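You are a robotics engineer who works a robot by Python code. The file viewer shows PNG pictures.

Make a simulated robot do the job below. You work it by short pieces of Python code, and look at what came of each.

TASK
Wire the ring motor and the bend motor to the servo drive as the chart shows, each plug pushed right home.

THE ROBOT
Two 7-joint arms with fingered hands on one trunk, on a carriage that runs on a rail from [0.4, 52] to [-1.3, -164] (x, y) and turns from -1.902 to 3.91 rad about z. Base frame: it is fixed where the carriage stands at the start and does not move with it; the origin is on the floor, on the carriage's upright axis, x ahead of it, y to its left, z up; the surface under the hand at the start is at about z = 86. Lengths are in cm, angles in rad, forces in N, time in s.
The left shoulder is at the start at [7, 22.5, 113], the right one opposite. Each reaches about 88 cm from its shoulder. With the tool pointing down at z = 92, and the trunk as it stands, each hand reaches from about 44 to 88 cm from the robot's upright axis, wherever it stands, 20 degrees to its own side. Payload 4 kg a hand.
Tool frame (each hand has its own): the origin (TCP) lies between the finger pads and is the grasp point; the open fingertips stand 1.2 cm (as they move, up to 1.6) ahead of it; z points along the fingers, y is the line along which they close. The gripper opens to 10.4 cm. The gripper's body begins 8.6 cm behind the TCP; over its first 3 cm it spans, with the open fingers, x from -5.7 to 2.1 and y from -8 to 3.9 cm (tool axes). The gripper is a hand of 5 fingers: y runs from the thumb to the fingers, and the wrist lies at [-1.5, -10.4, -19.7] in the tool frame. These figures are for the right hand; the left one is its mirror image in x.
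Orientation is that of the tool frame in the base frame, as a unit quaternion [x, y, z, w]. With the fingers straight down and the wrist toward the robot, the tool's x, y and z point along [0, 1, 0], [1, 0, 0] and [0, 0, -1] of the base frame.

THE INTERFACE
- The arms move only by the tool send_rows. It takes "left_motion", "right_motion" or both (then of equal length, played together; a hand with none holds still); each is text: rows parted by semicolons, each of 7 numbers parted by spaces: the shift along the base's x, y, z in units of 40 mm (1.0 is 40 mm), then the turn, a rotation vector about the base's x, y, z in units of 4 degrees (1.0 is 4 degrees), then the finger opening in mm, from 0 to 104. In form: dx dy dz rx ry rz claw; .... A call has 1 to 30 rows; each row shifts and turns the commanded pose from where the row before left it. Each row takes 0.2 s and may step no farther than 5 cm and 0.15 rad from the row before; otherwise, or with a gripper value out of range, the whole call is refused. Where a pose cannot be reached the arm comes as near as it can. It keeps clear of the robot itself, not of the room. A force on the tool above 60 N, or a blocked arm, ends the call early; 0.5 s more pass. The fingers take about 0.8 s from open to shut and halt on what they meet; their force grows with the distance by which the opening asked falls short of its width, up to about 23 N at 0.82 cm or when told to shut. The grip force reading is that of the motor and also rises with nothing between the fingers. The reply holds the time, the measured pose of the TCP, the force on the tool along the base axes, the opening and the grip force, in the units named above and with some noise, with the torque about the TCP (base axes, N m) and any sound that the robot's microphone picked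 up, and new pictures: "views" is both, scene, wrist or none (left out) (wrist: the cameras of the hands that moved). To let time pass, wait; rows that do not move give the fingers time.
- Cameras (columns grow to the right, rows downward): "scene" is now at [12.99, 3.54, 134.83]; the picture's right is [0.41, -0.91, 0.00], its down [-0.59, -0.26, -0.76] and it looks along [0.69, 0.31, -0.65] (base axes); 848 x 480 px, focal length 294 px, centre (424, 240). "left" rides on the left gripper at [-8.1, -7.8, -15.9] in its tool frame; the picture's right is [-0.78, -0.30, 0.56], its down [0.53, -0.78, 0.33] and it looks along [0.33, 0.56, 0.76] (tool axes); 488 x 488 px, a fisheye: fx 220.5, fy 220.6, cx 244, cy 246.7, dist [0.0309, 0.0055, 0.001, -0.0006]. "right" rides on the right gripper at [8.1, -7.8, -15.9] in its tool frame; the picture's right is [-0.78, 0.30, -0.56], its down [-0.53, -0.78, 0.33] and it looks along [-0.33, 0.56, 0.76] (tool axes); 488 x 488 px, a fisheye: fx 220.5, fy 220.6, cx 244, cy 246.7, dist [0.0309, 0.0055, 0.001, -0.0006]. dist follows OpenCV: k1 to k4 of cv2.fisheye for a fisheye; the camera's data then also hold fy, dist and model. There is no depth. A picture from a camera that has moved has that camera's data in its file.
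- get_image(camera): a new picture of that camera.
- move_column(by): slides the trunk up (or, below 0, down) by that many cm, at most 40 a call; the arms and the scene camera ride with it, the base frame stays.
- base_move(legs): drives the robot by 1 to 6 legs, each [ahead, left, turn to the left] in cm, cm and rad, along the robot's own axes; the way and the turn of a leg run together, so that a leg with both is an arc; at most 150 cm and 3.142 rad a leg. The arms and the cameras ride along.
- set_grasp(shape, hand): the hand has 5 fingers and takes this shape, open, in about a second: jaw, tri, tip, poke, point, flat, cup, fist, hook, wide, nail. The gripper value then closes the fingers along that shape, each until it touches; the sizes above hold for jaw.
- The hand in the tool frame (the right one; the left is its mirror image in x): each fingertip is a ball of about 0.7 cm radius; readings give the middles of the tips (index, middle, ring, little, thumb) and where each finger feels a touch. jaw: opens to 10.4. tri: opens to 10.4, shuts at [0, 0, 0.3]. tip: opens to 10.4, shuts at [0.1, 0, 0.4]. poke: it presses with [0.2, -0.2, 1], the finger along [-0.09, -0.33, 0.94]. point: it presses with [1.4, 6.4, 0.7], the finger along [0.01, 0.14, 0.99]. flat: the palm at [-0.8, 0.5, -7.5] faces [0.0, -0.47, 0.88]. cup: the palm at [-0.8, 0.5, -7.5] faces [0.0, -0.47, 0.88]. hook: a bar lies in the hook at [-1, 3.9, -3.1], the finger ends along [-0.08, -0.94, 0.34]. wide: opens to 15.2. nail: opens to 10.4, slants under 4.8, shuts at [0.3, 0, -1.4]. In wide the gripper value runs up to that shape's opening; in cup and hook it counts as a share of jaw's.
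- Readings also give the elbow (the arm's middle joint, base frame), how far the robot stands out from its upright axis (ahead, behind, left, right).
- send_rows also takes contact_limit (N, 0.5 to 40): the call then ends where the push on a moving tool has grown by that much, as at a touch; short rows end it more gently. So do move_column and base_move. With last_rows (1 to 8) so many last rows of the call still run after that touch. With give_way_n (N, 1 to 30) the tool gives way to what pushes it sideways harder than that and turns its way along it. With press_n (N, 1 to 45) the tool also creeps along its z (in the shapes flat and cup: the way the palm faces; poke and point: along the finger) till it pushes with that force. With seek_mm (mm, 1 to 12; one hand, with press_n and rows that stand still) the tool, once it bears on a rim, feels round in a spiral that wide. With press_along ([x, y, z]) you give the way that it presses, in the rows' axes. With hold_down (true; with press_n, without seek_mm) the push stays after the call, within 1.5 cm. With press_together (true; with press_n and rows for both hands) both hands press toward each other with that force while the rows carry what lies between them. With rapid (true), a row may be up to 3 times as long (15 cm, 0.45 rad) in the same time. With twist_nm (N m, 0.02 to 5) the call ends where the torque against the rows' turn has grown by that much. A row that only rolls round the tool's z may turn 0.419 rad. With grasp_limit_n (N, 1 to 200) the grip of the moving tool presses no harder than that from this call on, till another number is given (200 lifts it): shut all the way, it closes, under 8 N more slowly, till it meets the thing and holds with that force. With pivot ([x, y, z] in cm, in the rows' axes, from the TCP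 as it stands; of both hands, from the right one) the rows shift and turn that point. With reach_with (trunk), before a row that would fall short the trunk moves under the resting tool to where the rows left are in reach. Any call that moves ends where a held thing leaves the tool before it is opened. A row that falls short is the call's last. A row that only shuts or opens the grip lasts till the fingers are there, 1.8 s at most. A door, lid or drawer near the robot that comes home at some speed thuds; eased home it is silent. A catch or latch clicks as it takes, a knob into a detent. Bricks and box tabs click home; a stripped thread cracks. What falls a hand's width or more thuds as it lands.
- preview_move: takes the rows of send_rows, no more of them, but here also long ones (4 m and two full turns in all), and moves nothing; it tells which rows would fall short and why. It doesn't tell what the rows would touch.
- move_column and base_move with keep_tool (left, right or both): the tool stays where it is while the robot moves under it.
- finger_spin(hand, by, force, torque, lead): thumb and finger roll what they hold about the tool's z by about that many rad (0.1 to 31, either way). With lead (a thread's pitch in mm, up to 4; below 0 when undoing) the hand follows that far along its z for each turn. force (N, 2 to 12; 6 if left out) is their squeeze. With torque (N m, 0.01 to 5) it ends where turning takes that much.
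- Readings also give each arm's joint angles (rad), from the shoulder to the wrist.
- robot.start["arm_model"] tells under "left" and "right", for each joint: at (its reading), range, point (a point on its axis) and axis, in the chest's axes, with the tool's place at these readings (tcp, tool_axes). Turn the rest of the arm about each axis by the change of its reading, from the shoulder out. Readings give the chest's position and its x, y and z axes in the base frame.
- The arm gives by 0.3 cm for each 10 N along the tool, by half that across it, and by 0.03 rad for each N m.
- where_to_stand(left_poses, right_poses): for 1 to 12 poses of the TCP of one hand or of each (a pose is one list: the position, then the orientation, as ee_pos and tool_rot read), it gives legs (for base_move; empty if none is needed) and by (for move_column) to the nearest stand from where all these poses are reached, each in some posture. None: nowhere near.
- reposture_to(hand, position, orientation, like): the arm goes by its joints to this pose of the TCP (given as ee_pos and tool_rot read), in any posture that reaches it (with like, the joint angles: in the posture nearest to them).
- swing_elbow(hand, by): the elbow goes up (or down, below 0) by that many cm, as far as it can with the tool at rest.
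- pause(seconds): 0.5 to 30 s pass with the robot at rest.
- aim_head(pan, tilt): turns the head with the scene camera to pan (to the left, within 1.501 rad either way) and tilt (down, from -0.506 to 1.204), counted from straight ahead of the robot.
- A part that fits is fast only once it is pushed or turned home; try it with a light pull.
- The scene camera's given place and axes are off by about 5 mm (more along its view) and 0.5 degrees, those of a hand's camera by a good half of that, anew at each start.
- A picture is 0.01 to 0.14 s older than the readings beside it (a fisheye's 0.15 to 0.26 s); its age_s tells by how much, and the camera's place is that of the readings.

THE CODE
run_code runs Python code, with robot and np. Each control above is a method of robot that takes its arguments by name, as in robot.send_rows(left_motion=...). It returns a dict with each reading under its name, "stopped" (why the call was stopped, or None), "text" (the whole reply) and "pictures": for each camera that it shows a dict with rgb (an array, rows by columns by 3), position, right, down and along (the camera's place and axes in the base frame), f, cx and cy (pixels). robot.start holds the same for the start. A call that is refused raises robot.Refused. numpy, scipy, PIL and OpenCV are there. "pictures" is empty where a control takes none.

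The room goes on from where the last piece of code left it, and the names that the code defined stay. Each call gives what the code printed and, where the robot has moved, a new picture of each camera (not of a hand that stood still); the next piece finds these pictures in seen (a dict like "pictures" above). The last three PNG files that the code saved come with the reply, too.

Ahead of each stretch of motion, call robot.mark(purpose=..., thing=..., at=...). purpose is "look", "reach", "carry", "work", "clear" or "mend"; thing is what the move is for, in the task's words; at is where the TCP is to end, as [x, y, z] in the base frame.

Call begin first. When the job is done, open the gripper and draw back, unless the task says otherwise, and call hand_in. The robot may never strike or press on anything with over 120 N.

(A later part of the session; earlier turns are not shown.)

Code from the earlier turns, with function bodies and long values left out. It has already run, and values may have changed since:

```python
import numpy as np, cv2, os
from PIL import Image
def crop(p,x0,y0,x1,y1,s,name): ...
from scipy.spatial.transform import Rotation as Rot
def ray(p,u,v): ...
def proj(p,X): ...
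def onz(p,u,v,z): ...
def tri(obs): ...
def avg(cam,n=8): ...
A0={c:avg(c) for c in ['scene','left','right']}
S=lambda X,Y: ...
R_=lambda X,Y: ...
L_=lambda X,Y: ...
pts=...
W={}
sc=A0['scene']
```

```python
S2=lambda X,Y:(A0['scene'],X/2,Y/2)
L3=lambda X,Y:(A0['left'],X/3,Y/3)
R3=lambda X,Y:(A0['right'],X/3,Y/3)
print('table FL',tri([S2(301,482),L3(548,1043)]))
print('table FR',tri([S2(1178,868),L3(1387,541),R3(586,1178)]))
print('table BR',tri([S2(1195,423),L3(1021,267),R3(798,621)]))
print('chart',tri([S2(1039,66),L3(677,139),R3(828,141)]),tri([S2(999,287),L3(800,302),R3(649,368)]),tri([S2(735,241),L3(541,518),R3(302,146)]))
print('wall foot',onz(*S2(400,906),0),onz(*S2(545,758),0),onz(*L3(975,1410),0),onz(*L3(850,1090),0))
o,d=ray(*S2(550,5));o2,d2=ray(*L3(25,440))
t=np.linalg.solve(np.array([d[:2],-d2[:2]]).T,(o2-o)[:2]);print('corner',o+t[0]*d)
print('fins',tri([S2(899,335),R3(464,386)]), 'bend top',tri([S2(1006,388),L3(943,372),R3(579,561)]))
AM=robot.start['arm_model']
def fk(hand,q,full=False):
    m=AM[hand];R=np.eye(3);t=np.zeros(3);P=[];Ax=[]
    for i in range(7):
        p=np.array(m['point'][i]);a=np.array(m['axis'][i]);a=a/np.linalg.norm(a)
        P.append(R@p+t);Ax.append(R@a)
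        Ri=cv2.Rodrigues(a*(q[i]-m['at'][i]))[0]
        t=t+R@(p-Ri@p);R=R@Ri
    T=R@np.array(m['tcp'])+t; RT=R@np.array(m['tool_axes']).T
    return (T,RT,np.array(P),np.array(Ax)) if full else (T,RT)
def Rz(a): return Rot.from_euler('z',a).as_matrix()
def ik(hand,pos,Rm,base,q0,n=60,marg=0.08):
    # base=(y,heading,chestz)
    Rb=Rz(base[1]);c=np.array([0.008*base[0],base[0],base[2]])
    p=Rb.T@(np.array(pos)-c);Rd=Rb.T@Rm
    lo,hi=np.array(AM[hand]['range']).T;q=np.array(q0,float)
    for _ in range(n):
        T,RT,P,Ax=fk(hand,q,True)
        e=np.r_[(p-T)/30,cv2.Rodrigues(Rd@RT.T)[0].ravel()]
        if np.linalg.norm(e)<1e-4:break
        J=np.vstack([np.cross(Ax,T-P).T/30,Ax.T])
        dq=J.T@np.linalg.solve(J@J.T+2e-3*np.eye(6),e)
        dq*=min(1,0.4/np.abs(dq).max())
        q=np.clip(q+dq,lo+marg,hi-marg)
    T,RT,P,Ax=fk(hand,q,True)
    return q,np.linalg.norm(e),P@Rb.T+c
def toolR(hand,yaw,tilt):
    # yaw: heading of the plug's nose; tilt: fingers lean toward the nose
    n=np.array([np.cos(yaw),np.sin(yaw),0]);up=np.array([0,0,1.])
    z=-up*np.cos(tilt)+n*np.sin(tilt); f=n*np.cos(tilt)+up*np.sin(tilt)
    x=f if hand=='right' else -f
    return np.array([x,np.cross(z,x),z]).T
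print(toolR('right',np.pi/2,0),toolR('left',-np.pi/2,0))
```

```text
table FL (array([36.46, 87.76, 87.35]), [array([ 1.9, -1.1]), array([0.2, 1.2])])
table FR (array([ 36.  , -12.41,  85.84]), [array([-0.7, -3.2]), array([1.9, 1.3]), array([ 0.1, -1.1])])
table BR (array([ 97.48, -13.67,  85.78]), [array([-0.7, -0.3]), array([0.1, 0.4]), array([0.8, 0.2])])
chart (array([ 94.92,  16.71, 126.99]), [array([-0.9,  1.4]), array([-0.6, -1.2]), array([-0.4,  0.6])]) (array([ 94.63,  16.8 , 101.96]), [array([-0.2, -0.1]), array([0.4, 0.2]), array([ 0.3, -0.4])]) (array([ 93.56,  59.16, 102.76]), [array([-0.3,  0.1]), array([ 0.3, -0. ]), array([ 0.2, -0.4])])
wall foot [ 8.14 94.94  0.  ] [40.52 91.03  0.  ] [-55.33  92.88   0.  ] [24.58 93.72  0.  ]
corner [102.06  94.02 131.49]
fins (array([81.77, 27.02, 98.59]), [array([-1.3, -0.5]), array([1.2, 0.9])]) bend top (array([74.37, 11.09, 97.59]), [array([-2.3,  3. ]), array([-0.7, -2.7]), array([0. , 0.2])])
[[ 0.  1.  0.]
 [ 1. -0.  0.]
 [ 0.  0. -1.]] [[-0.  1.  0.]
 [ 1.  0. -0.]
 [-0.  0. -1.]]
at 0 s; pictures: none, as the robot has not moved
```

```python
def ik2(hand,pos,Rm,base,q0,n=80):
    Rb=Rz(base[1]);c=np.array([0.008*base[0],base[0],base[2]])
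    p=Rb.T@(np.array(pos)-c);Rd=Rb.T@Rm
    lo,hi=np.array(AM[hand]['range']).T;q=np.array(q0,float);mid=(lo+hi)/2;hw=(hi-lo)/2
    for it in range(n):
        T,RT,P,Ax=fk(hand,q,True)
        e=np.r_[(p-T)/30,cv2.Rodrigues(Rd@RT.T)[0].ravel()]
        J=np.vstack([np.cross(Ax,T-P).T/30,Ax.T])
        Ji=J.T@np.linalg.inv(J@J.T+1e-3*np.eye(6))
        dq=Ji@e
        if it<n-15:
            g=-((q-mid)/hw)**5*0.4
            dq+=(np.eye(7)-np.linalg.pinv(J)@J)@g
        dq*=min(1,0.3/max(np.abs(dq).max(),1e-9))
        q=np.clip(q+dq,lo+.03,hi-.03)
    T,RT,P,Ax=fk(hand,q,True)
    return q,np.linalg.norm(e),P@Rb.T+c,np.min(np.minimum(q-lo,hi-q))
th=np.radians(10)
seqL=[('g1R',[68.5,10.5,87.4],-np.pi/2),('X3',[74.2,35.2,91],0),('o1R',[55.6,8.4,87.6],-1.62),('BP',[74.2,2.2,91],0),('g2R',[47.9,.8,87.4],-1.62),('BE',[74.2,8.3,91],0),('o2R',[39.9,19.3,87.6],-1.8),('X2',[74.2,41.2,91],0)]
q0=robot.start['left_joint angles']
for base in [(0,-.35,113),(0,-.45,120),(0,-.5,128),(-8,-.3,120),(-10,-.2,116),(8,-.6,125)]:
    print(base);q=q0
    for nm,p,yaw in seqL:
        q,e,P,m=ik2('left',p,toolR('left',yaw,th),base,q)
        print('  ',nm,q,round(e,3),'elb',P[3].round(0),'m',round(m,2))
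def quat(Rm): return Rot.from_matrix(Rm).as_quat().tolist()
r=robot.where_to_stand(left_poses=[list(map(float,p))+quat(toolR('left',yaw,th)) for nm,p,yaw in seqL]);print(r['text'])
```

```text
(0, -0.35, 113)
   g1R [ 0.95  1.06 -0.96  1.79  0.83 -1.2   1.1 ] 0.0 elb [ 39.  41. 103.] m 0.72
   X3 [ 1.49  1.07 -1.54  1.28  0.91 -1.73  2.14] 0.0 elb [ 41.  40. 112.] m 0.28
   o1R [ 1.06  1.24 -1.22  2.25  0.76 -1.26  1.44] 0.0 elb [ 36.  44. 107.] m 0.26
   BP [ 1.63  0.31 -1.83  0.89  1.25 -1.84  2.5 ] 0.0 elb [ 48.  15. 114.] m 0.17
   g2R [ 1.22  1.   -1.44  2.41  0.65 -1.53  1.76] 0.0 elb [ 42.  38. 106.] m 0.1
   BE [ 1.66  0.49 -1.84  1.06  1.23 -1.83  2.51] 0.0 elb [ 48.  21. 115.] m 0.18
   o2R [ 0.89  2.03 -1.4   2.48  0.65 -0.67  1.35] 0.404 elb [ 15.  52. 122.] m 0.03
   X2 [ 1.42  1.15 -1.44  1.22  0.86 -1.67  2.02] 0.0 elb [ 39.  42. 111.] m 0.34
(0, -0.45, 120)
   g1R [ 0.73  1.19 -0.94  1.8   0.74 -1.02  1.21] 0.0 elb [ 39.  41. 110.] m 0.71
   X3 [ 1.13  1.2  -1.25  1.32  0.81 -1.66  2.19] 0.0 elb [ 41.  40. 115.] m 0.34
   o1R [ 0.66  1.34 -1.05  2.24  0.55 -1.12  1.55] 0.0 elb [ 36.  44. 113.] m 0.27
   BP [ 1.47  0.49 -1.7   1.    1.1  -1.83  2.59] 0.0 elb [ 50.  17. 117.] m 0.18
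   g2R [ 0.74  1.09 -1.21  2.4   0.38 -1.48  1.73] 0.0 elb [ 40.  38. 108.] m 0.11
   BE [ 1.46  0.66 -1.7   1.16  1.08 -1.81  2.58] 0.0 elb [ 50.  22. 117.] m 0.19
   o2R [ 0.65  1.96 -1.6   2.48 -0.07 -0.63  1.9 ] 0.229 elb [ 24.  49. 129.] m 0.03
   X2 [ 1.05  1.28 -1.17  1.26  0.81 -1.57  2.08] 0.0 elb [ 39.  41. 115.] m 0.44
(0, -0.5, 128)
   g1R [ 0.59  1.19 -1.    1.71  0.6  -0.84  1.34] 0.0 elb [ 39.  39. 117.] m 0.81
   X3 [ 0.68  1.15 -0.83  1.25  0.65 -1.58  2.19] 0.0 elb [ 41.  38. 117.] m 0.43
   o1R [ 0.21  1.26 -0.79  2.13  0.32 -1.01  1.59] 0.0 elb [ 36.  43. 117.] m 0.39
   BP [ 0.86 -0.14  0.44  0.95 -1.09 -1.69  1.77] 0.0 elb [ 38.   0. 107.] m 0.26
   g2R [-0.21  0.44 -0.22  2.27 -0.01 -1.39  0.94] 0.0 elb [20. 31. 97.] m 0.24
   BE [ 0.81 -0.15  0.58  1.1  -1.17 -1.61  1.61] 0.0 elb [ 38.   1. 106.] m 0.26
   o2R [-0.72  0.03  0.66  2.41  0.69 -1.17 -0.1 ] 0.0 elb [ -1.  28. 101.] m 0.1
   X2 [ 0.82  0.23  1.11  1.18 -1.08 -1.24  1.03] 0.0 elb [ 43.  13. 106.] m 0.63
(-8, -0.3, 120)
   g1R [ 0.75  1.11 -0.9   1.69  0.84 -0.97  0.96] 0.0 elb [ 34.  36. 109.] m 0.83
   X3 [ 1.13  1.03 -1.14  1.1   0.69 -1.58  1.97] 0.0 elb [ 38.  33. 113.] m 0.42
   o1R [ 0.67  1.34 -1.03  2.15  0.65 -0.98  1.33] 0.0 elb [ 29.  41. 113.] m 0.36
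   BP [ 1.42  0.43 -1.6   0.98  0.97 -1.81  2.45] 0.0 elb [ 47.  14. 115.] m 0.2
   g2R [ 0.71  1.17 -1.17  2.38  0.43 -1.29  1.57] 0.0 elb [ 32.  38. 109.] m 0.14
   BE [ 1.42  0.59 -1.61  1.09  0.96 -1.78  2.43] 0.0 elb [ 46.  19. 116.] m 0.23
   o2R [ 0.7   1.97 -1.53  2.44  0.2  -0.37  1.56] 0.0 elb [ 16.  44. 129.] m 0.08
   X2 [ 1.12  1.07 -1.13  0.98  0.7  -1.48  1.86] 0.0 elb [ 38.  34. 113.] m 0.53
(-10, -0.2, 116)
   g1R [ 0.85  0.98 -0.84  1.64  0.88 -1.1   0.81] 0.0 elb [ 32.  34. 104.] m 0.87
   X3 [ 1.29  0.89 -1.21  0.99  0.68 -1.6   1.88] 0.0 elb [ 38.  31. 110.] m 0.41
   o1R [ 0.88  1.27 -1.09  2.13  0.8  -1.05  1.18] 0.0 elb [ 27.  40. 109.] m 0.38
   BP [ 1.52  0.31 -1.69  0.89  1.05 -1.79  2.38] 0.0 elb [ 45.  13. 114.] m 0.22
   g2R [ 0.95  1.13 -1.25  2.37  0.6  -1.3   1.49] 0.0 elb [ 30.  37. 107.] m 0.14
   BE [ 1.53  0.47 -1.69  1.01  1.03 -1.77  2.35] 0.0 elb [ 45.  18. 114.] m 0.24
   o2R [ 0.75  1.97 -1.34  2.43  0.82 -0.4   1.02] 0.0 elb [ 10.  44. 125.] m 0.08
   X2 [ 1.3   0.93 -1.22  0.86  0.7  -1.49  1.76] 0.0 elb [ 37.  32. 111.] m 0.52
(8, -0.6, 125)
   g1R [ 0.61  1.19 -0.96  1.8   0.57 -1.01  1.45] 0.0 elb [ 44.  43. 114.] m 0.71
   X3 [ 0.82  1.26 -1.04  1.41  0.81 -1.68  2.37] 0.0 elb [ 44.  44. 118.] m 0.33
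   o1R [ 0.4   1.22 -0.91  2.2   0.35 -1.22  1.69] 0.0 elb [ 41.  45. 113.] m 0.32
   BP [ 0.92 -0.12  0.39  0.9  -1.06 -1.81  1.86] 0.0 elb [ 40.   4. 106.] m 0.2
   g2R [-0.1   0.25 -0.24  2.28 -0.17 -1.57  0.89] 0.0 elb [22. 30. 92.] m 0.23
   BE [ 0.9  -0.2   0.68  1.1  -1.3  -1.66  1.65] 0.0 elb [ 38.   3. 105.] m 0.2
   o2R [-0.78  0.06  0.48  2.48  0.43 -1.19  0.22] 0.17 elb [  1.  38. 100.] m 0.03
   X2 [ 0.89  0.11  1.2   1.38 -1.21 -1.27  0.98] 0.0 elb [ 44.  12. 104.] m 0.52
legs: [[-0.05, -6.91, 0.0], [0.0, 0.0, -0.524]]
by: 10.0
at 0 s; pictures: scene
```

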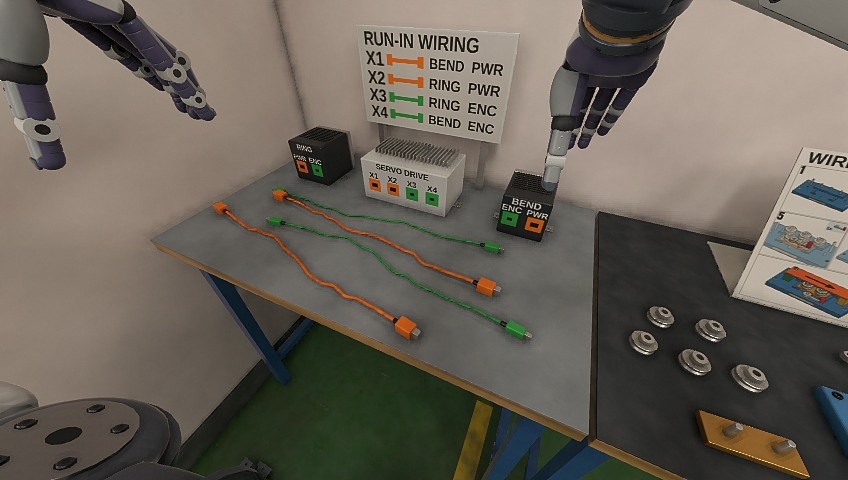

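```python
from scipy.interpolate import CubicSpline, PchipInterpolator
from scipy.spatial.transform import Slerp
ST=dict(robot.start)
def upd(r):
    global ST
    ST.update({k:v for k,v in r.items() if k not in('pictures',)});return r
def pose(h): return np.array(ST[h+'_ee_pos'],float),Rot.from_quat(ST[h+'_tool_rot']).as_matrix()
def show(r,h=None):
    hs=[h] if h else ['left','right']
    print('t',r.get('clock'),'stopped:',r['stopped'],'| base',r.get('robot x, y, heading'),'chest',r.get('chest position'))
    for h in hs:
        print(h,'pos',r[h+'_ee_pos'],'rot',r[h+'_tool_rot'],'F',r[h+'_ft_force'],'T',r[h+'_torque'],'w',r[h+'_width'],'g',r[h+'_grip_force'])
        print('   q',r[h+'_joint angles'],'elb',r[h+'_elbow'],'tips',r[h+'_fingertips'])
    known=set(robot.start.keys())
    ex={k:v for k,v in r.items() if k not in known}
    if ex: print('   extra',ex)
    for l in r['text'].split('\n'):
        if l.split(':')[0] not in r: print('   >',l)
def mkrows(p0,R0,c0,wps,n=None,v=3.2,w=0.12):
    # wps: list of (pos,R,claw_mm); smooth path with ease in and out
    Ps=np.array([p0]+[x[0] for x in wps],float);Rs=[R0]+[x[1] for x in wps];Cs=np.array([c0]+[x[2] for x in wps],float)
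    rv=[Rot.from_matrix(Rs[i+1]@Rs[i].T).magnitude() for i in range(len(Rs)-1)]
    d=np.maximum(np.maximum(np.linalg.norm(np.diff(Ps,axis=0),axis=1)/v,np.array(rv)/w),1e-3)
    s=np.r_[0,np.cumsum(d)]
    sp=PchipInterpolator(s,Ps,axis=0);sl=Slerp(s,Rot.from_matrix(np.array(Rs)))
    if n is None: n=int(max(2,np.ceil(s[-1])+2))
    while True:
        wt=np.minimum(1,np.minimum(np.arange(1,n+1),np.arange(n,0,-1))/2.5)
        u=np.minimum(np.r_[0,np.cumsum(wt)]/wt.sum()*s[-1],s[-1])
        P=sp(u);Q=sl(u);C=np.interp(u,s,Cs)
        dp=np.diff(P,axis=0);dr=(Q[1:]*Q[:-1].inv()).as_rotvec()
        if np.linalg.norm(dp,axis=1).max()<4.9 and np.linalg.norm(dr,axis=1).max()<0.148:break
        n+=1
    return np.c_[dp/4,np.degrees(dr)/4,C[1:]]
def txt(rows): return '; '.join(' '.join('%.4f'%x for x in r[:6])+' %.1f'%r[6] for r in rows)
CL={'left':104.,'right':104.}
def plan(h,wps,**k):
    p,R=pose(h);return mkrows(p,R,CL[h],wps,**k)
def send(h,rows,quiet=False,**k):
    rows=np.atleast_2d(rows)
    for i in range(0,len(rows),30):
        r=upd(robot.send_rows(**{h+'_motion':txt(rows[i:i+30])},**k))
        if r['stopped']:break
    CL[h]=float(rows[-1,6])
    if not quiet: show(r,h)
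    return r
def prev(h,rows):
    r=robot.preview_move(**{h+'_motion':txt(rows[:30])});print(len(rows),'rows:',r['text'])
robot.mark(purpose='reach',thing='plug of the rear green lead',at=[68.5,10.5,87.4])
r=upd(robot.move_column(by=9));
r=upd(robot.base_move(legs=[[1.9,-11.85,-0.33]]));show(r)
```

```text
t 3.8 stopped: None | base [-0.13, -11.94, -0.326] chest [-0.05, -11.76, 121.98]
left pos [36.63, 14.43, 134.17] rot [0.812, 0.584, 0.0, 0.001] F [-1.2, 0.7, -0.4] T [0.03, 0.01, 0.02] w 10.38 g 0.0
   q [0.857, 1.988, 0.216, 2.089, 2.149, -1.719, 0.564] elb [14.53, 39.3, 132.75] tips [[-0.58, 5.83, 0.28], [1.17, 5.92, 0.34], [2.74, 6.01, 0.03], [4.32, 5.71, -1.82], [0.08, -5.91, 0.21]]
right pos [47.25, -24.64, 128.62] rot [0.812, 0.583, 0.001, 0.001] F [0.6, 0.3, -0.7] T [-0.05, -0.01, -0.03] w 10.36 g 0.1
   q [2.026, 0.237, -1.278, 1.656, -1.738, 1.829, -1.772] elb [25.58, -50.71, 137.31] tips [[0.6, 5.84, 0.37], [-1.08, 5.88, 0.4], [-2.85, 5.86, 0.01], [-4.32, 5.78, -1.87], [0.01, -5.95, 0.19]]
at 4 s; pictures: scene, right, left
```

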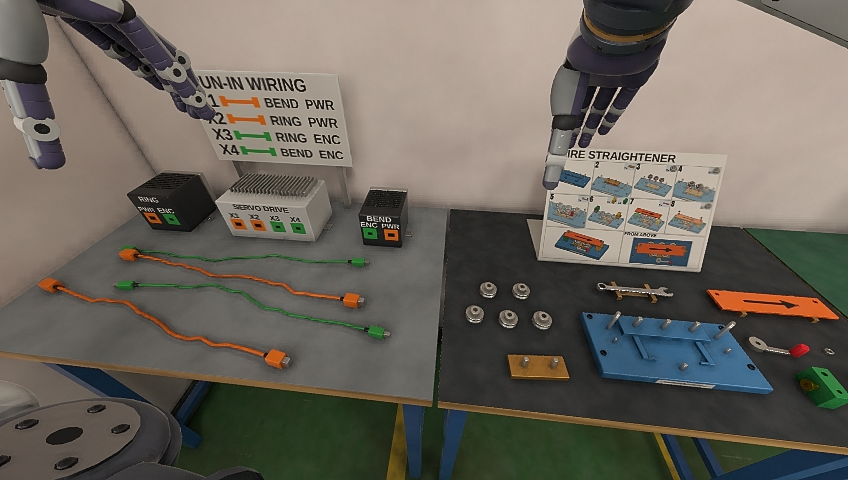

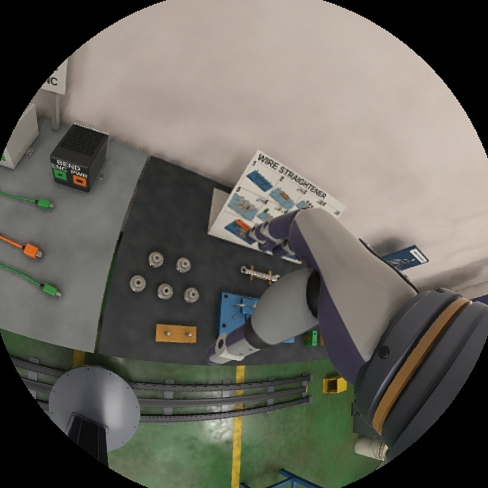

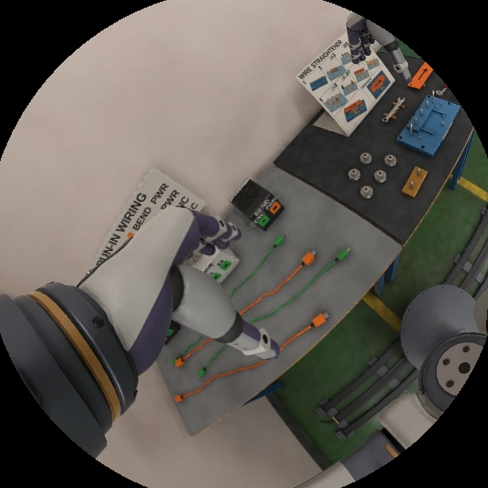

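```python
A1={c:avg(c,5) for c in ['scene','left','right']}
rows=plan('left',[([55,12,112],toolR('left',-1.66,th*.7),65),([67.5,10.6,97],toolR('left',-1.6,th),48)])
prev('left',rows)
print(rows.round(2))
```

```text
18 rows: every row is in reach
left fingertips at the last pose, as now bent (base frame): [[73.3, 9.6, 96.7], [73.5, 11.3, 96.4], [73.6, 13.0, 96.5], [73.4, 14.8, 98.1], [61.7, 10.6, 96.8]]
[[  0.19  -0.03  -0.23  -0.07   0.02   0.14 102.4 ]
 [  0.37  -0.05  -0.45  -0.14   0.03   0.27  99.21]
 [  0.47  -0.07  -0.57  -0.17   0.04   0.34  95.22]
 [  0.47  -0.06  -0.57  -0.17   0.04   0.34  91.23]
 [  0.47  -0.06  -0.57  -0.17   0.04   0.34  87.25]
 [  0.47  -0.06  -0.57  -0.17   0.04   0.34  83.26]
 [  0.47  -0.06  -0.57  -0.17   0.04   0.34  79.27]
 [  0.47  -0.06  -0.57  -0.17   0.04   0.34  75.28]
 [  0.47  -0.06  -0.57  -0.17   0.04   0.34  71.29]
 [  0.47  -0.06  -0.57  -0.17   0.04   0.34  67.3 ]
 [  0.47  -0.06  -0.57  -0.15   0.03   0.25  63.91]
 [  0.47  -0.06  -0.57  -0.11   0.01   0.13  61.35]
 [  0.47  -0.05  -0.57  -0.11   0.01   0.13  58.78]
 [  0.47  -0.05  -0.57  -0.11   0.01   0.13  56.21]
 [  0.47  -0.05  -0.57  -0.11   0.01   0.13  53.65]
 [  0.47  -0.05  -0.57  -0.11   0.01   0.13  51.08]
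 [  0.38  -0.04  -0.45  -0.09   0.01   0.1   49.03]
 [  0.19  -0.02  -0.23  -0.05   0.     0.05  48.  ]]
at 4 s; pictures: scene
```

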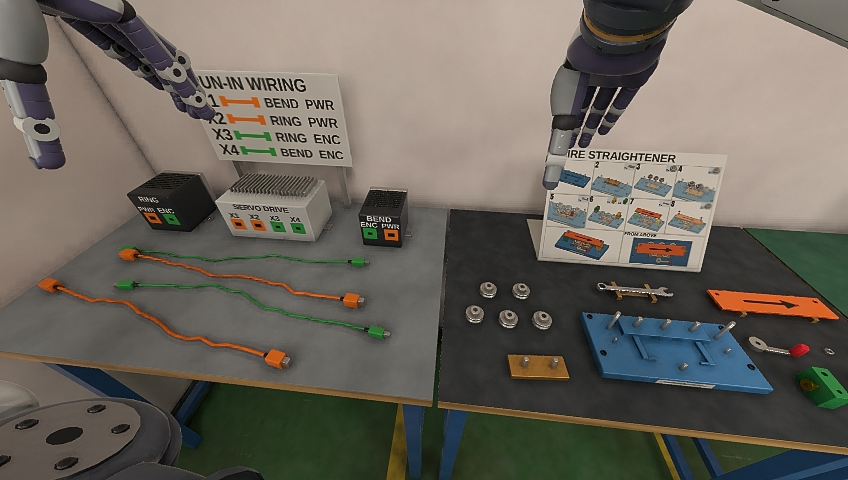

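```python
rows=plan('left',[([55,12,112],toolR('left',-1.66,th*.7),65),([67.8,10.6,94],toolR('left',-1.6,th),44)])
r=send('left',rows)
A2={c:avg(c,5) for c in ['scene','left']}
crop(A2['left'],120,100,400,380,5,'a.png')
crop(A2['scene'],150,60,450,320,4,'b.png')
```

```text
t 7.8 stopped: None | base [-0.13, -11.94, -0.326] chest [-0.1, -11.85, 121.97]
left pos [67.8, 10.49, 93.85] rot [0.717, 0.692, -0.06, 0.059] F [0.3, -0.3, -0.6] T [0.01, -0.01, 0.0] w 4.37 g 0.1
   q [0.663, 1.262, -0.735, 1.749, 0.995, -0.977, 0.827] elb [31.69, 34.79, 113.81] tips [[-0.53, 2.89, 0.49], [1.11, 2.9, 0.42], [2.7, 3.0, 0.04], [4.34, 3.21, -1.25], [-0.03, -3.0, 0.28]]
   extra {"left joints allow a turn about the tool's z of": [2.967, -2.618]}
at 8 s; pictures: scene, left, a.png, b.png
```

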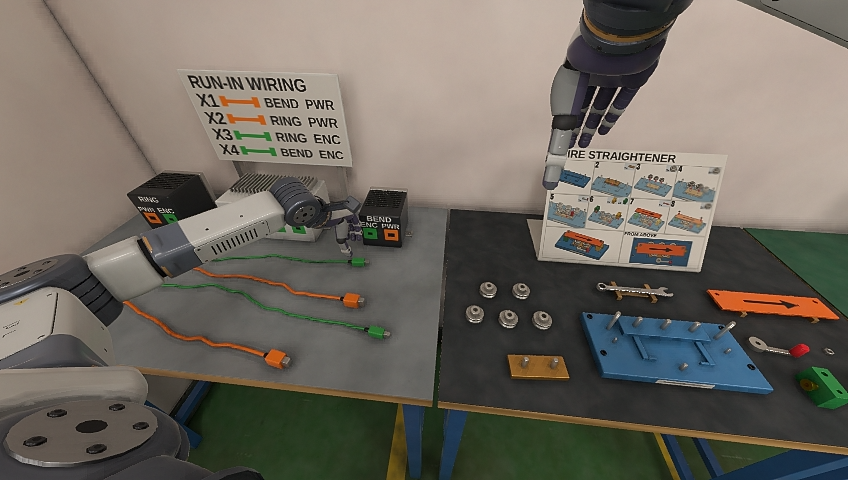

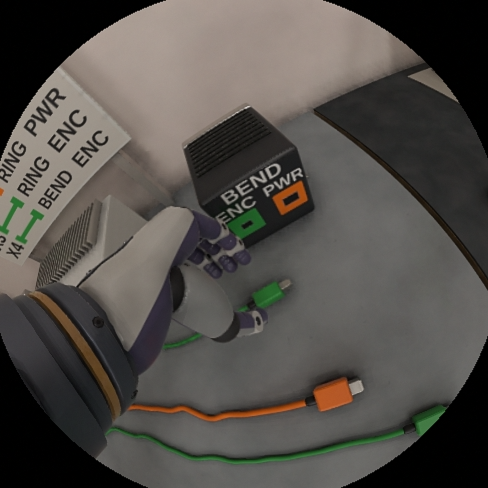

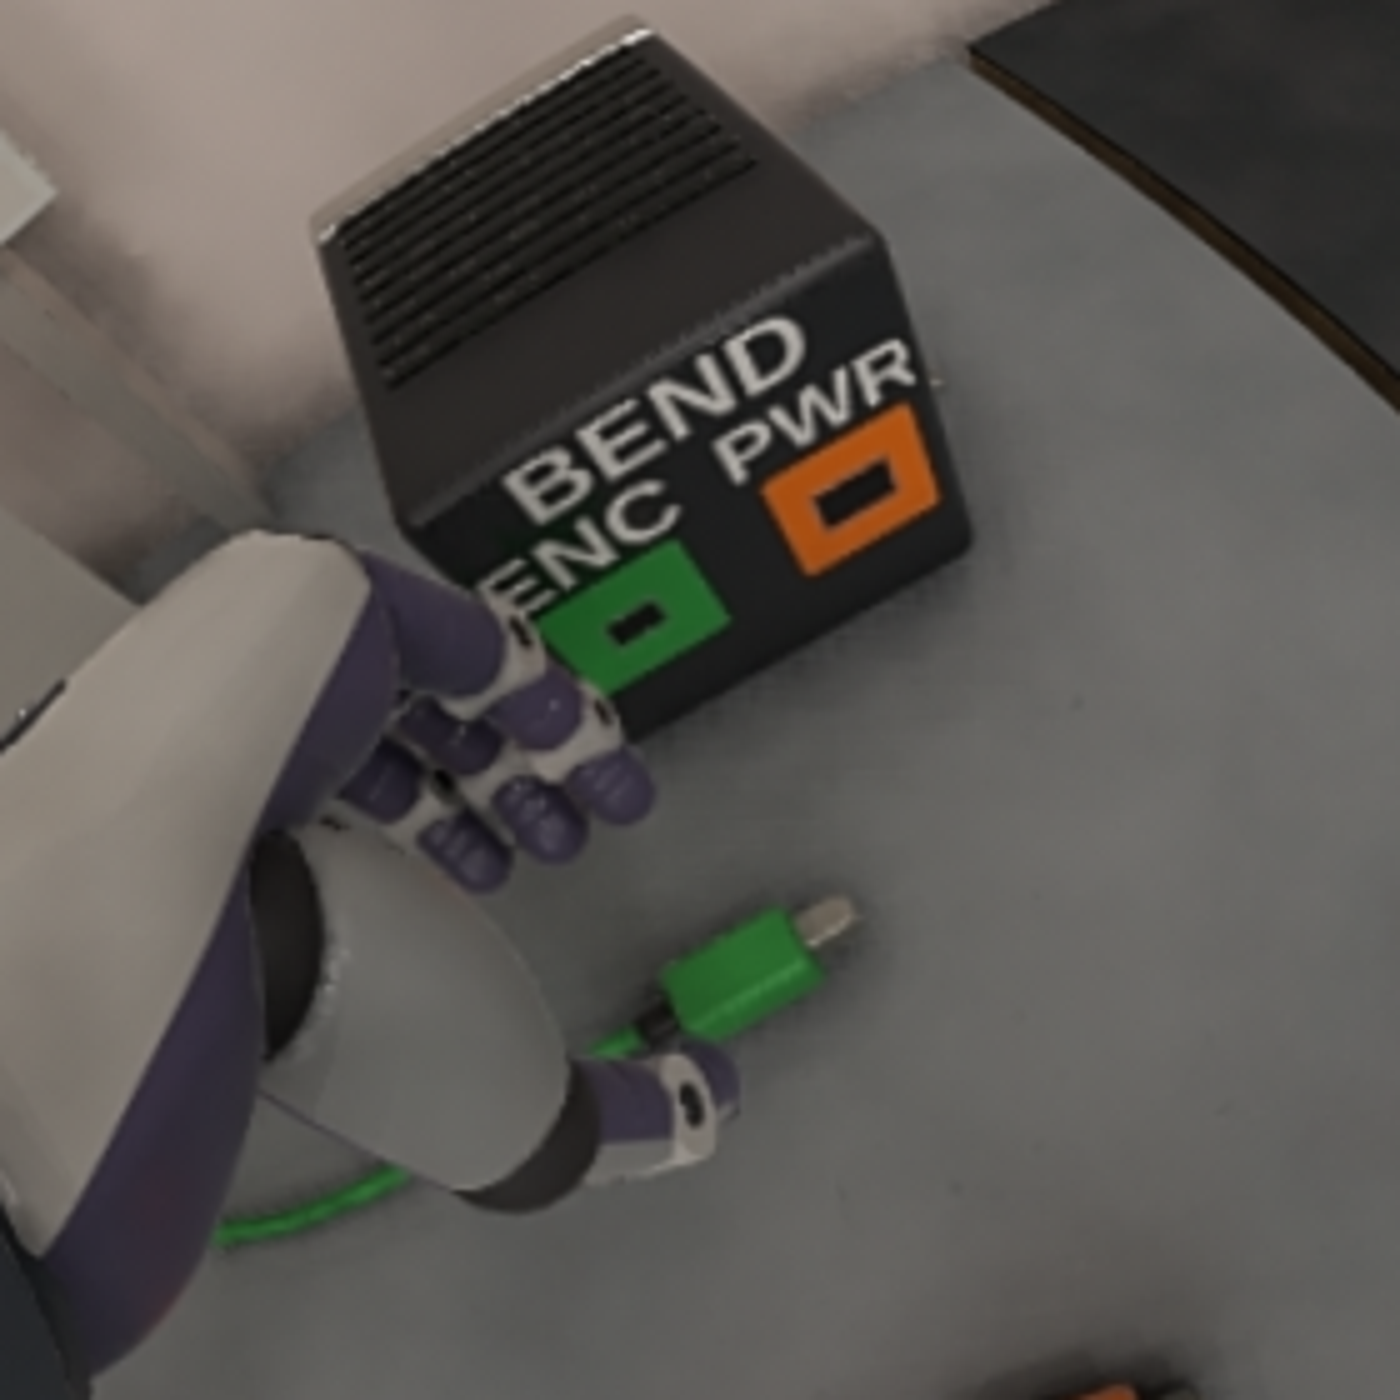

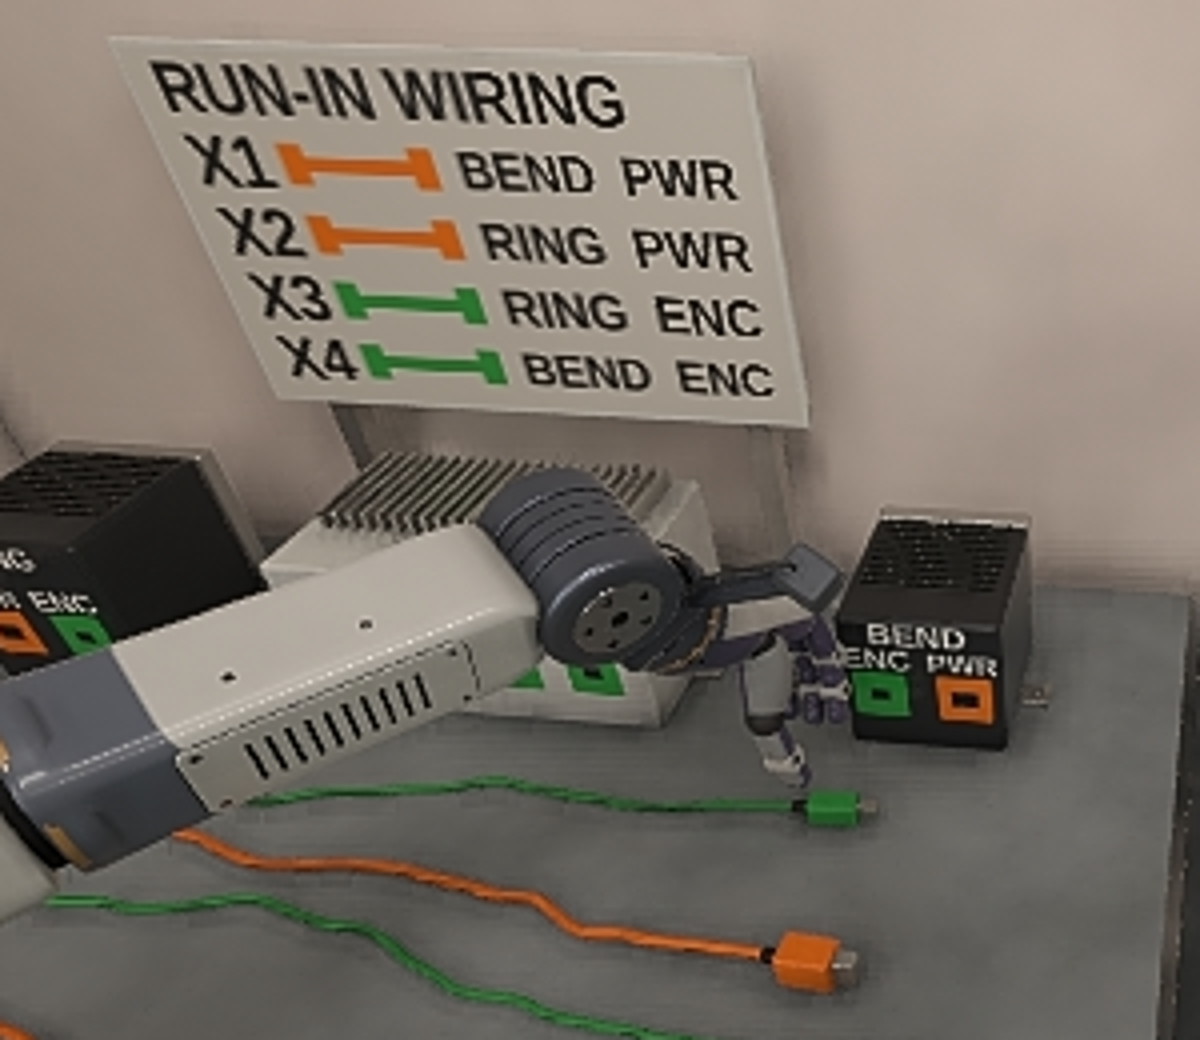

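```python
from scipy.spatial import ConvexHull
def chroma(rgb,col,norm=True):
    f=rgb.astype(float);R,G,B=f[...,0],f[...,1],f[...,2]
    c=(G-R) if col=='g' else (R-B)
    if norm: c=c/((G+R if col=='g' else R+B)+20)
    return c
def boxpts(c,R,dims):
    s=np.array([[i,j,k] for i in(-.5,.5) for j in(-.5,.5) for k in(-.5,.5)])
    return (s*dims)@R.T+c
def sdist(uv,P):
    H=ConvexHull(P).equations
    return (uv@H[:,:2].T+H[:,2]).max(1)
def contour(p,pts3,col,norm=True,pad=5,up=6,keep=2.5):
    uv=proj(p,pts3);x0,y0=np.floor(uv.min(0)-pad).astype(int);x1,y1=np.ceil(uv.max(0)+pad).astype(int)
    h,w=p['rgb'].shape[:2]
    if x0<0 or y0<0 or x1>w or y1>h:return None
    c=chroma(p['rgb'][y0:y1,x0:x1],col,norm)
    hi=np.percentile(c,93);lo=np.percentile(c,25)
    if hi-lo<(0.12 if norm else 25):return None
    cu=cv2.resize(c,None,fx=up,fy=up,interpolation=cv2.INTER_CUBIC)
    m=(cu>(hi+lo)/2).astype(np.uint8)
    cs,_=cv2.findContours(m,cv2.RETR_EXTERNAL,cv2.CHAIN_APPROX_NONE)
    cen=(uv.mean(0)-[x0,y0])*up
    cs=[k for k in cs if cv2.contourArea(k)>up*up*6]
    if not cs:return None
    k=max(cs,key=lambda k:cv2.pointPolygonTest(k,tuple(map(float,cen)),True))[:,0,:].astype(float)
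    k=k[(k[:,0]>1)&(k[:,1]>1)&(k[:,0]<m.shape[1]-2)&(k[:,1]<m.shape[0]-2)]
    k=(k+.5)/up+[x0,y0]
    return k[::max(1,len(k)//40)]
CAL={c:np.zeros(6) for c in['scene','left','right']}
def cam(p,name,x=None):
    x=CAL[name] if x is None else x
    M=np.array([p['right'],p['down'],p['along']]).T
    U,_,Vt=np.linalg.svd(M);M=U@Vt
    q=dict(p);q['position']=p['position']+M@x[:3];M=M@cv2.Rodrigues(np.radians(x[3:6]))[0]
    q['right'],q['down'],q['along']=M.T;return q
SOCK={'X1':[76.3,47.2,90.8],'X2':[76.3,41.2,90.8],'X3':[76.3,35.2,90.8],'X4':[76.3,29.2,90.8],'BE':[76.5,8.3,90.6],'BP':[76.5,2.3,90.6],'RE':[76.8,68.6,90.9],'RP':[76.8,74.6,90.9]}
SOCK={k:np.array(v) for k,v in SOCK.items()}
SCOL={'X1':'o','X2':'o','X3':'g','X4':'g','BE':'g','BP':'o','RE':'g','RP':'o'}
PL=[3.8,3.8]
def plate(c,d=None):
    d=PL if d is None else d
    return np.array([[0,j*d[0],k*d[1]] for j in(-.5,.5) for k in(-.5,.5)])+c
PLUG={'g1R':[68.5,10.2,-1.57],'o1R':[55.6,8.2,-1.6],'g2R':[47.9,.6,-1.57],'o2R':[39.9,19.1,-1.7],'g2L':[54.7,65.5,1.7],'o2L':[53,84.5,1.4],'o1L':[64.6,73.6,1.4]}
PLUG={k:np.array(v) for k,v in PLUG.items()}
DIM={'g':np.array([3.4,2.1,1.7]),'o':np.array([3.6,3.0,2.3])};ZT=86.0
def plugbox(x,d,zt): return boxpts(np.array([x[0],x[1],zt+d[2]/2]),Rz(x[2]),d)
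IM={'s0':('scene',A0['scene']),'l0':('left',A0['left']),'r0':('right',A0['right']),'s1':('scene',A1['scene']),'l1':('left',A1['left']),'r1':('right',A1['right']),'l2':('left',A2['left'])}
VIS={'s0':'X1 X2 X3 X4 BE BP RE RP g1R o1R g2R o2R g2L o2L o1L','l0':'X1 X2 X3 X4 BE BP g1R o1R g2R o2R','r0':'X1 X2 X3 X4 BE BP g1R o1R g2R o2R',
's1':'X1 X2 X3 X4 BE BP RE RP g1R o1R g2R o2R g2L o2L o1L','l1':'BE BP g1R o1R g2R o2R g2L o2L o1L','r1':'BE BP g1R o1R g2R','l2':'BP g1R o1R'}
OBS=[]
def addobs(i,names):
    cn,p=IM[i];q=cam(p,cn)
    for n in names.split():
        if n in SOCK: k=contour(q,plate(SOCK[n]),SCOL[n],norm=False,pad=3)
        else: k=contour(q,plugbox(PLUG[n],DIM[n[0]],ZT),n[0],pad=5)
        if k is None: print('miss',i,n);continue
        OBS.append((i,n,k))
for i,v in VIS.items(): addobs(i,v)
def sheet(obs,name,model):
    tiles=[]
    for i,n,k in obs:
        cn,p=IM[i];uv=proj(cam(p,cn),model(n));c=k.mean(0);hw=int(max(10,np.abs(k-c).max()+4))
        x0,y0=int(c[0]-hw),int(c[1]-hw);s=150/(2*hw)
        t=np.array(Image.fromarray(p['rgb']).crop((x0,y0,x0+2*hw,y0+2*hw)).resize((150,150),Image.BICUBIC))
        for a in (k-[x0,y0])*s: cv2.circle(t,tuple(int(z) for z in a),1,(255,255,255),-1)
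        H=uv[ConvexHull(uv).vertices];cv2.polylines(t,[((H-[x0,y0])*s).astype(np.int32)],True,(0,128,255),1)
        cv2.putText(t,i+' '+n,(2,12),0,.45,(255,255,0),1);tiles.append(t)
    while len(tiles)%10:tiles.append(np.zeros((150,150,3),np.uint8))
    Image.fromarray(np.vstack([np.hstack(tiles[j:j+10]) for j in range(0,len(tiles),10)])).save(name)
model=lambda n: plate(SOCK[n]) if n in SOCK else plugbox(PLUG[n],DIM[n[0]],ZT)
sheet(OBS,'a.png',model)
```

```text
at 8 s; pictures: a.png
```

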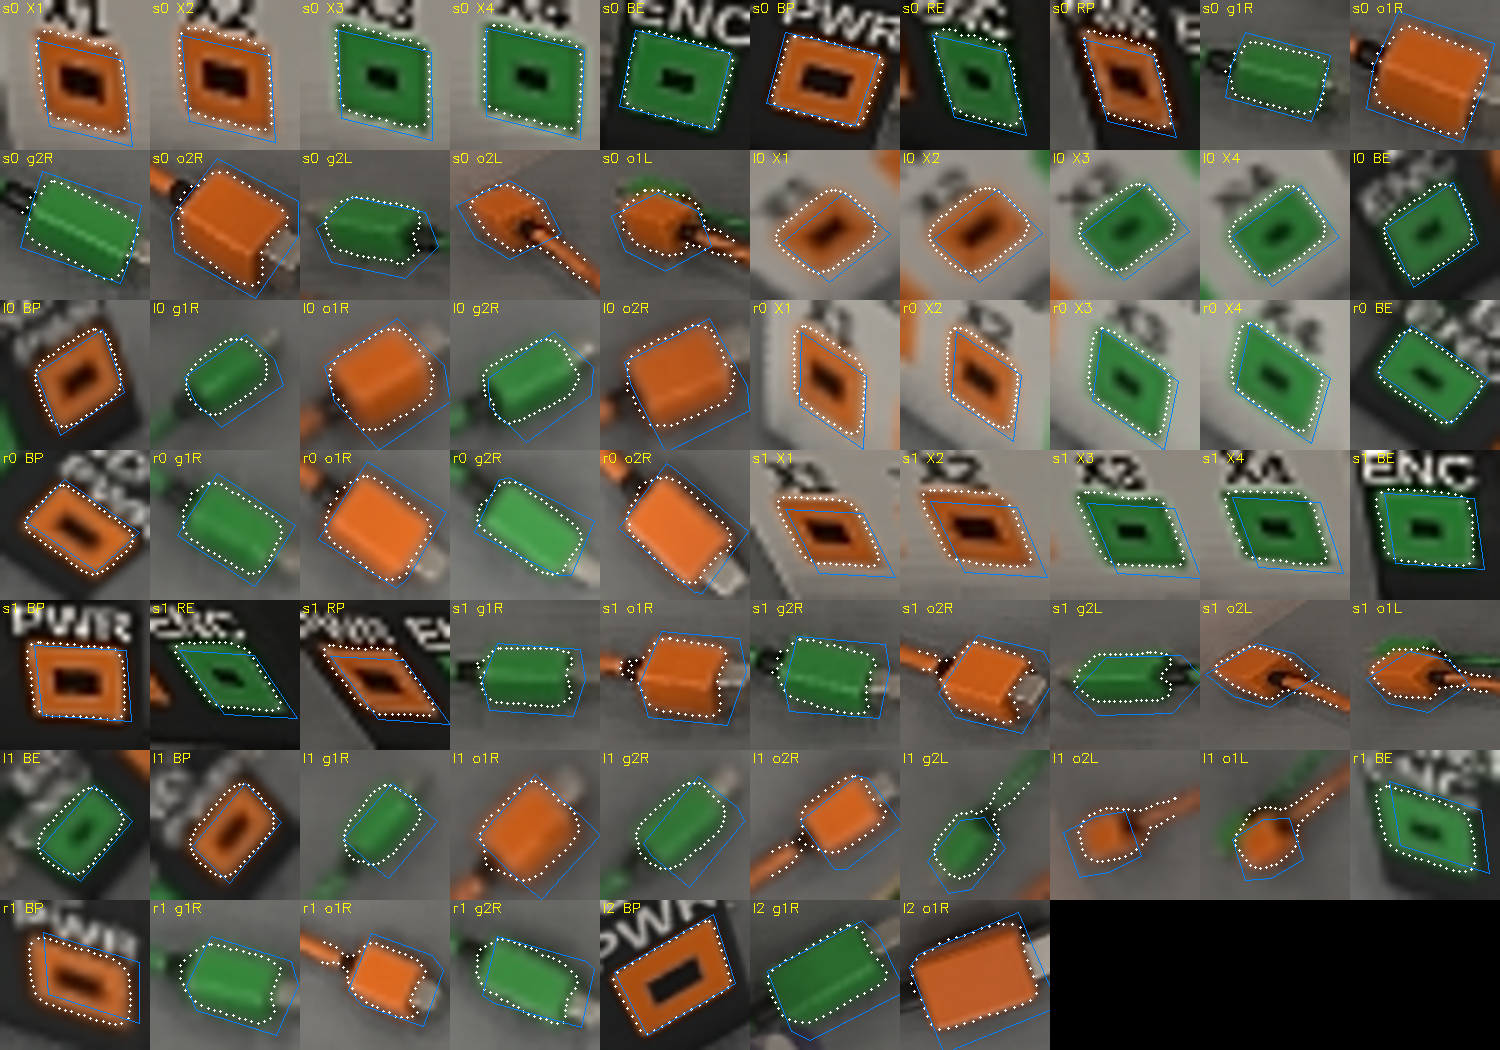

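```python
from scipy.sparse import lil_matrix
def pdist(uv,P):
    P=P[cv2.convexHull(P.astype(np.float32),returnPoints=False).ravel()]
    A=P;B=np.roll(P,-1,0);E=B-A
    D=uv[:,None]-A[None];t=np.clip((D*E).sum(2)/np.maximum((E*E).sum(1),1e-9),0,1)
    d=np.linalg.norm(D-t[...,None]*E,axis=2).min(1)
    cr=E[:,0]*D[...,1]-E[:,1]*D[...,0]
    ins=(cr>0).all(1)|(cr<0).all(1)
    return np.where(ins,-d,d)
RR=0.2
def pxscale(q,c):
    v=c-q['position'];r=np.linalg.norm(v)
    return q['f']/r*(1 if q.get('model')=='fisheye' else (r/(v@q['along']))**1.5)
def rbox_res(q,k,c,R,d,rr=RR):
    return pdist(k,proj(q,boxpts(c,R,d-2*rr)))-rr*pxscale(q,c)
DEV={'X1':('D',9),'X2':('D',3),'X3':('D',-3),'X4':('D',-9),'BE':('B',3),'BP':('B',-3),'RE':('R',-3),'RP':('R',3)}
V={'D':np.array([76.3,38.2,90.9,0.]),'B':np.array([76.5,5.3,90.6,0.]),'R':np.array([76.8,71.5,90.9,0.]),'pitch':np.array([1.]),'PL':np.array([3.8,3.8]),'g':DIM['g'].copy(),'o':DIM['o'].copy(),'zt':np.array([86.])}
for c in CAL:V[c]=np.zeros(6);V['b'+c]=np.zeros(1)
for k in PLUG:V[k]=PLUG[k].copy()
PRI={'scene':(np.zeros(6),[.3,.3,.5,.4,.4,.4]),'left':(np.zeros(6),[.2,.2,.3,.25,.25,.25]),'right':(np.zeros(6),[.2,.2,.3,.25,.25,.25]),
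 'bscene':([0],[.2]),'bleft':([0],[.2]),'bright':([0],[.2]),'pitch':([1],[.02]),'zt':([86],[.6])}
for d in 'DBR':PRI[d]=(V[d].copy(),[2,2,1,.02])
def sockpos(n,V):
    d,o=DEV[n];x=V[d];return x[:3]+Rz(x[3])@np.array([0,o*V['pitch'][0],0]),Rz(x[3])
def BA(extra=None,verbose=True):
    for i in IM:
        if 'n'+i not in V: V['n'+i]=np.zeros(6)
        PRI['n'+i]=(np.zeros(6),[.04,.04,.04,.05,.05,.05] if IM[i][0]!='scene' else [.08,.08,.08,.05,.05,.05])
    keys=list(V);off=np.r_[0,np.cumsum([len(V[k]) for k in keys])];sl={k:slice(off[j],off[j+1]) for j,k in enumerate(keys)}
    def blocks(U):
        cams={i:cam(p,cn,U[cn]+U['n'+i]) for i,(cn,p) in IM.items()};out=[]
        for i,n,k in OBS:
            q=cams[i];cn=IM[i][0]
            if n in DEV:
                c,R=sockpos(n,U);r=pdist(k,proj(q,plate(np.zeros(3),U['PL'])@R.T+c));dep=[DEV[n][0],'pitch','PL']
            else:
                d=U[n[0]];r=rbox_res(q,k,np.array([U[n][0],U[n][1],U['zt'][0]+d[2]/2]),Rz(U[n][2]),d);dep=[n,n[0],'zt']
            r=(r-U['b'+cn][0])/.4;r=np.sign(r)*np.sqrt(np.log1p(r*r))*.6
            out.append((r,dep+[cn,'n'+i,'b'+cn]))
        for k,(m,s) in PRI.items(): out.append(((U[k]-m)/np.array(s),[k]))
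        if extra: out+=extra(U,cams)
        return out
    B=blocks(V);n=sum(len(b[0]) for b in B);Sp=lil_matrix((n,off[-1]),dtype=int);j=0
    for r,dep in B:
        for k in dep:Sp[j:j+len(r),sl[k]]=1
        j+=len(r)
    un=lambda x:{k:x[sl[k]] for k in keys}
    f=lambda x:np.concatenate([b[0] for b in blocks(un(x))])
    from scipy.optimize._numdiff import approx_derivative,group_columns
    g=group_columns(Sp.tocsr());x=np.concatenate([V[k] for k in keys]);lam=1e-3;r=f(x)
    for it in range(25):
        J=approx_derivative(f,x,method='2-point',abs_step=2e-3,sparsity=(Sp.tocsr(),g)).toarray();H=J.T@J
        for _ in range(6):
            dx=-np.linalg.solve(H+lam*np.diag(np.diag(H))+1e-6*np.eye(len(x)),J.T@r);r2=f(x+dx)
            if r2@r2<r@r:break
            lam*=5
        else:break
        imp=r@r-r2@r2;x=x+dx;r=r2;lam/=5
        if imp<.05:break
    V.update({k:v.copy() for k,v in un(x).items()});sd=un(np.sqrt(np.diag(np.linalg.inv(H+1e-6*np.eye(len(x))))))
    for c in CAL:CAL[c]=V[c].copy()
    for n_ in SOCK:SOCK[n_]=sockpos(n_,V)[0]
    for k in PLUG:PLUG[k]=V[k]
    global ZT,PL
    ZT=V['zt'][0];PL=V['PL'];DIM['g']=V['g'];DIM['o']=V['o']
    print('it',it,'cost',r@r,len(r))
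    if verbose:
        for k in keys:
            if k[0]!='n':print(k,np.round(V[k],3).tolist(),'+-',np.round(sd[k],3).tolist())
import time;t=time.time();BA();print(time.time()-t)
sheet(OBS,'a.png',model)
```

```text
it 8 cost 551.1358213524086 3039
D [76.73, 38.39, 90.889, -0.01] +- [0.175, 0.155, 0.19, 0.003]
B [76.339, 5.319, 90.906, -0.01] +- [0.16, 0.14, 0.179, 0.005]
R [76.839, 71.223, 91.059, -0.002] +- [0.284, 0.328, 0.252, 0.007]
pitch [1.002] +- [0.003]
PL [3.734, 3.657] +- [0.035, 0.043]
g [3.201, 1.713, 1.51] +- [0.033, 0.034, 0.053]
o [3.331, 2.338, 2.232] +- [0.031, 0.03, 0.055]
zt [86.086] +- [0.17]
scene [0.08, 0.134, 0.858, 0.185, 0.044, -0.319] +- [0.135, 0.168, 0.162, 0.11, 0.091, 0.087]
bscene [0.156] +- [0.057]
left [0.05, -0.161, -0.131, -0.154, 0.049, 0.103] +- [0.136, 0.122, 0.16, 0.08, 0.08, 0.088]
bleft [0.345] +- [0.052]
right [-0.016, 0.037, 0.489, 0.299, 0.102, 0.059] +- [0.137, 0.144, 0.165, 0.127, 0.119, 0.097]
bright [0.317] +- [0.054]
g1R [68.84, 10.298, -1.535] +- [0.148, 0.136, 0.016]
o1R [55.814, 8.264, -1.66] +- [0.136, 0.128, 0.014]
g2R [48.275, 0.709, -1.736] +- [0.133, 0.124, 0.016]
o2R [40.303, 19.131, -1.776] +- [0.133, 0.125, 0.019]
g2L [55.078, 65.2, 1.689] +- [0.185, 0.195, 0.033]
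o2L [53.013, 83.169, 1.339] +- [0.205, 0.242, 0.026]
o1L [65.165, 73.24, 1.637] +- [0.208, 0.211, 0.045]
4.726600885391235
at 8 s; pictures: a.png
```

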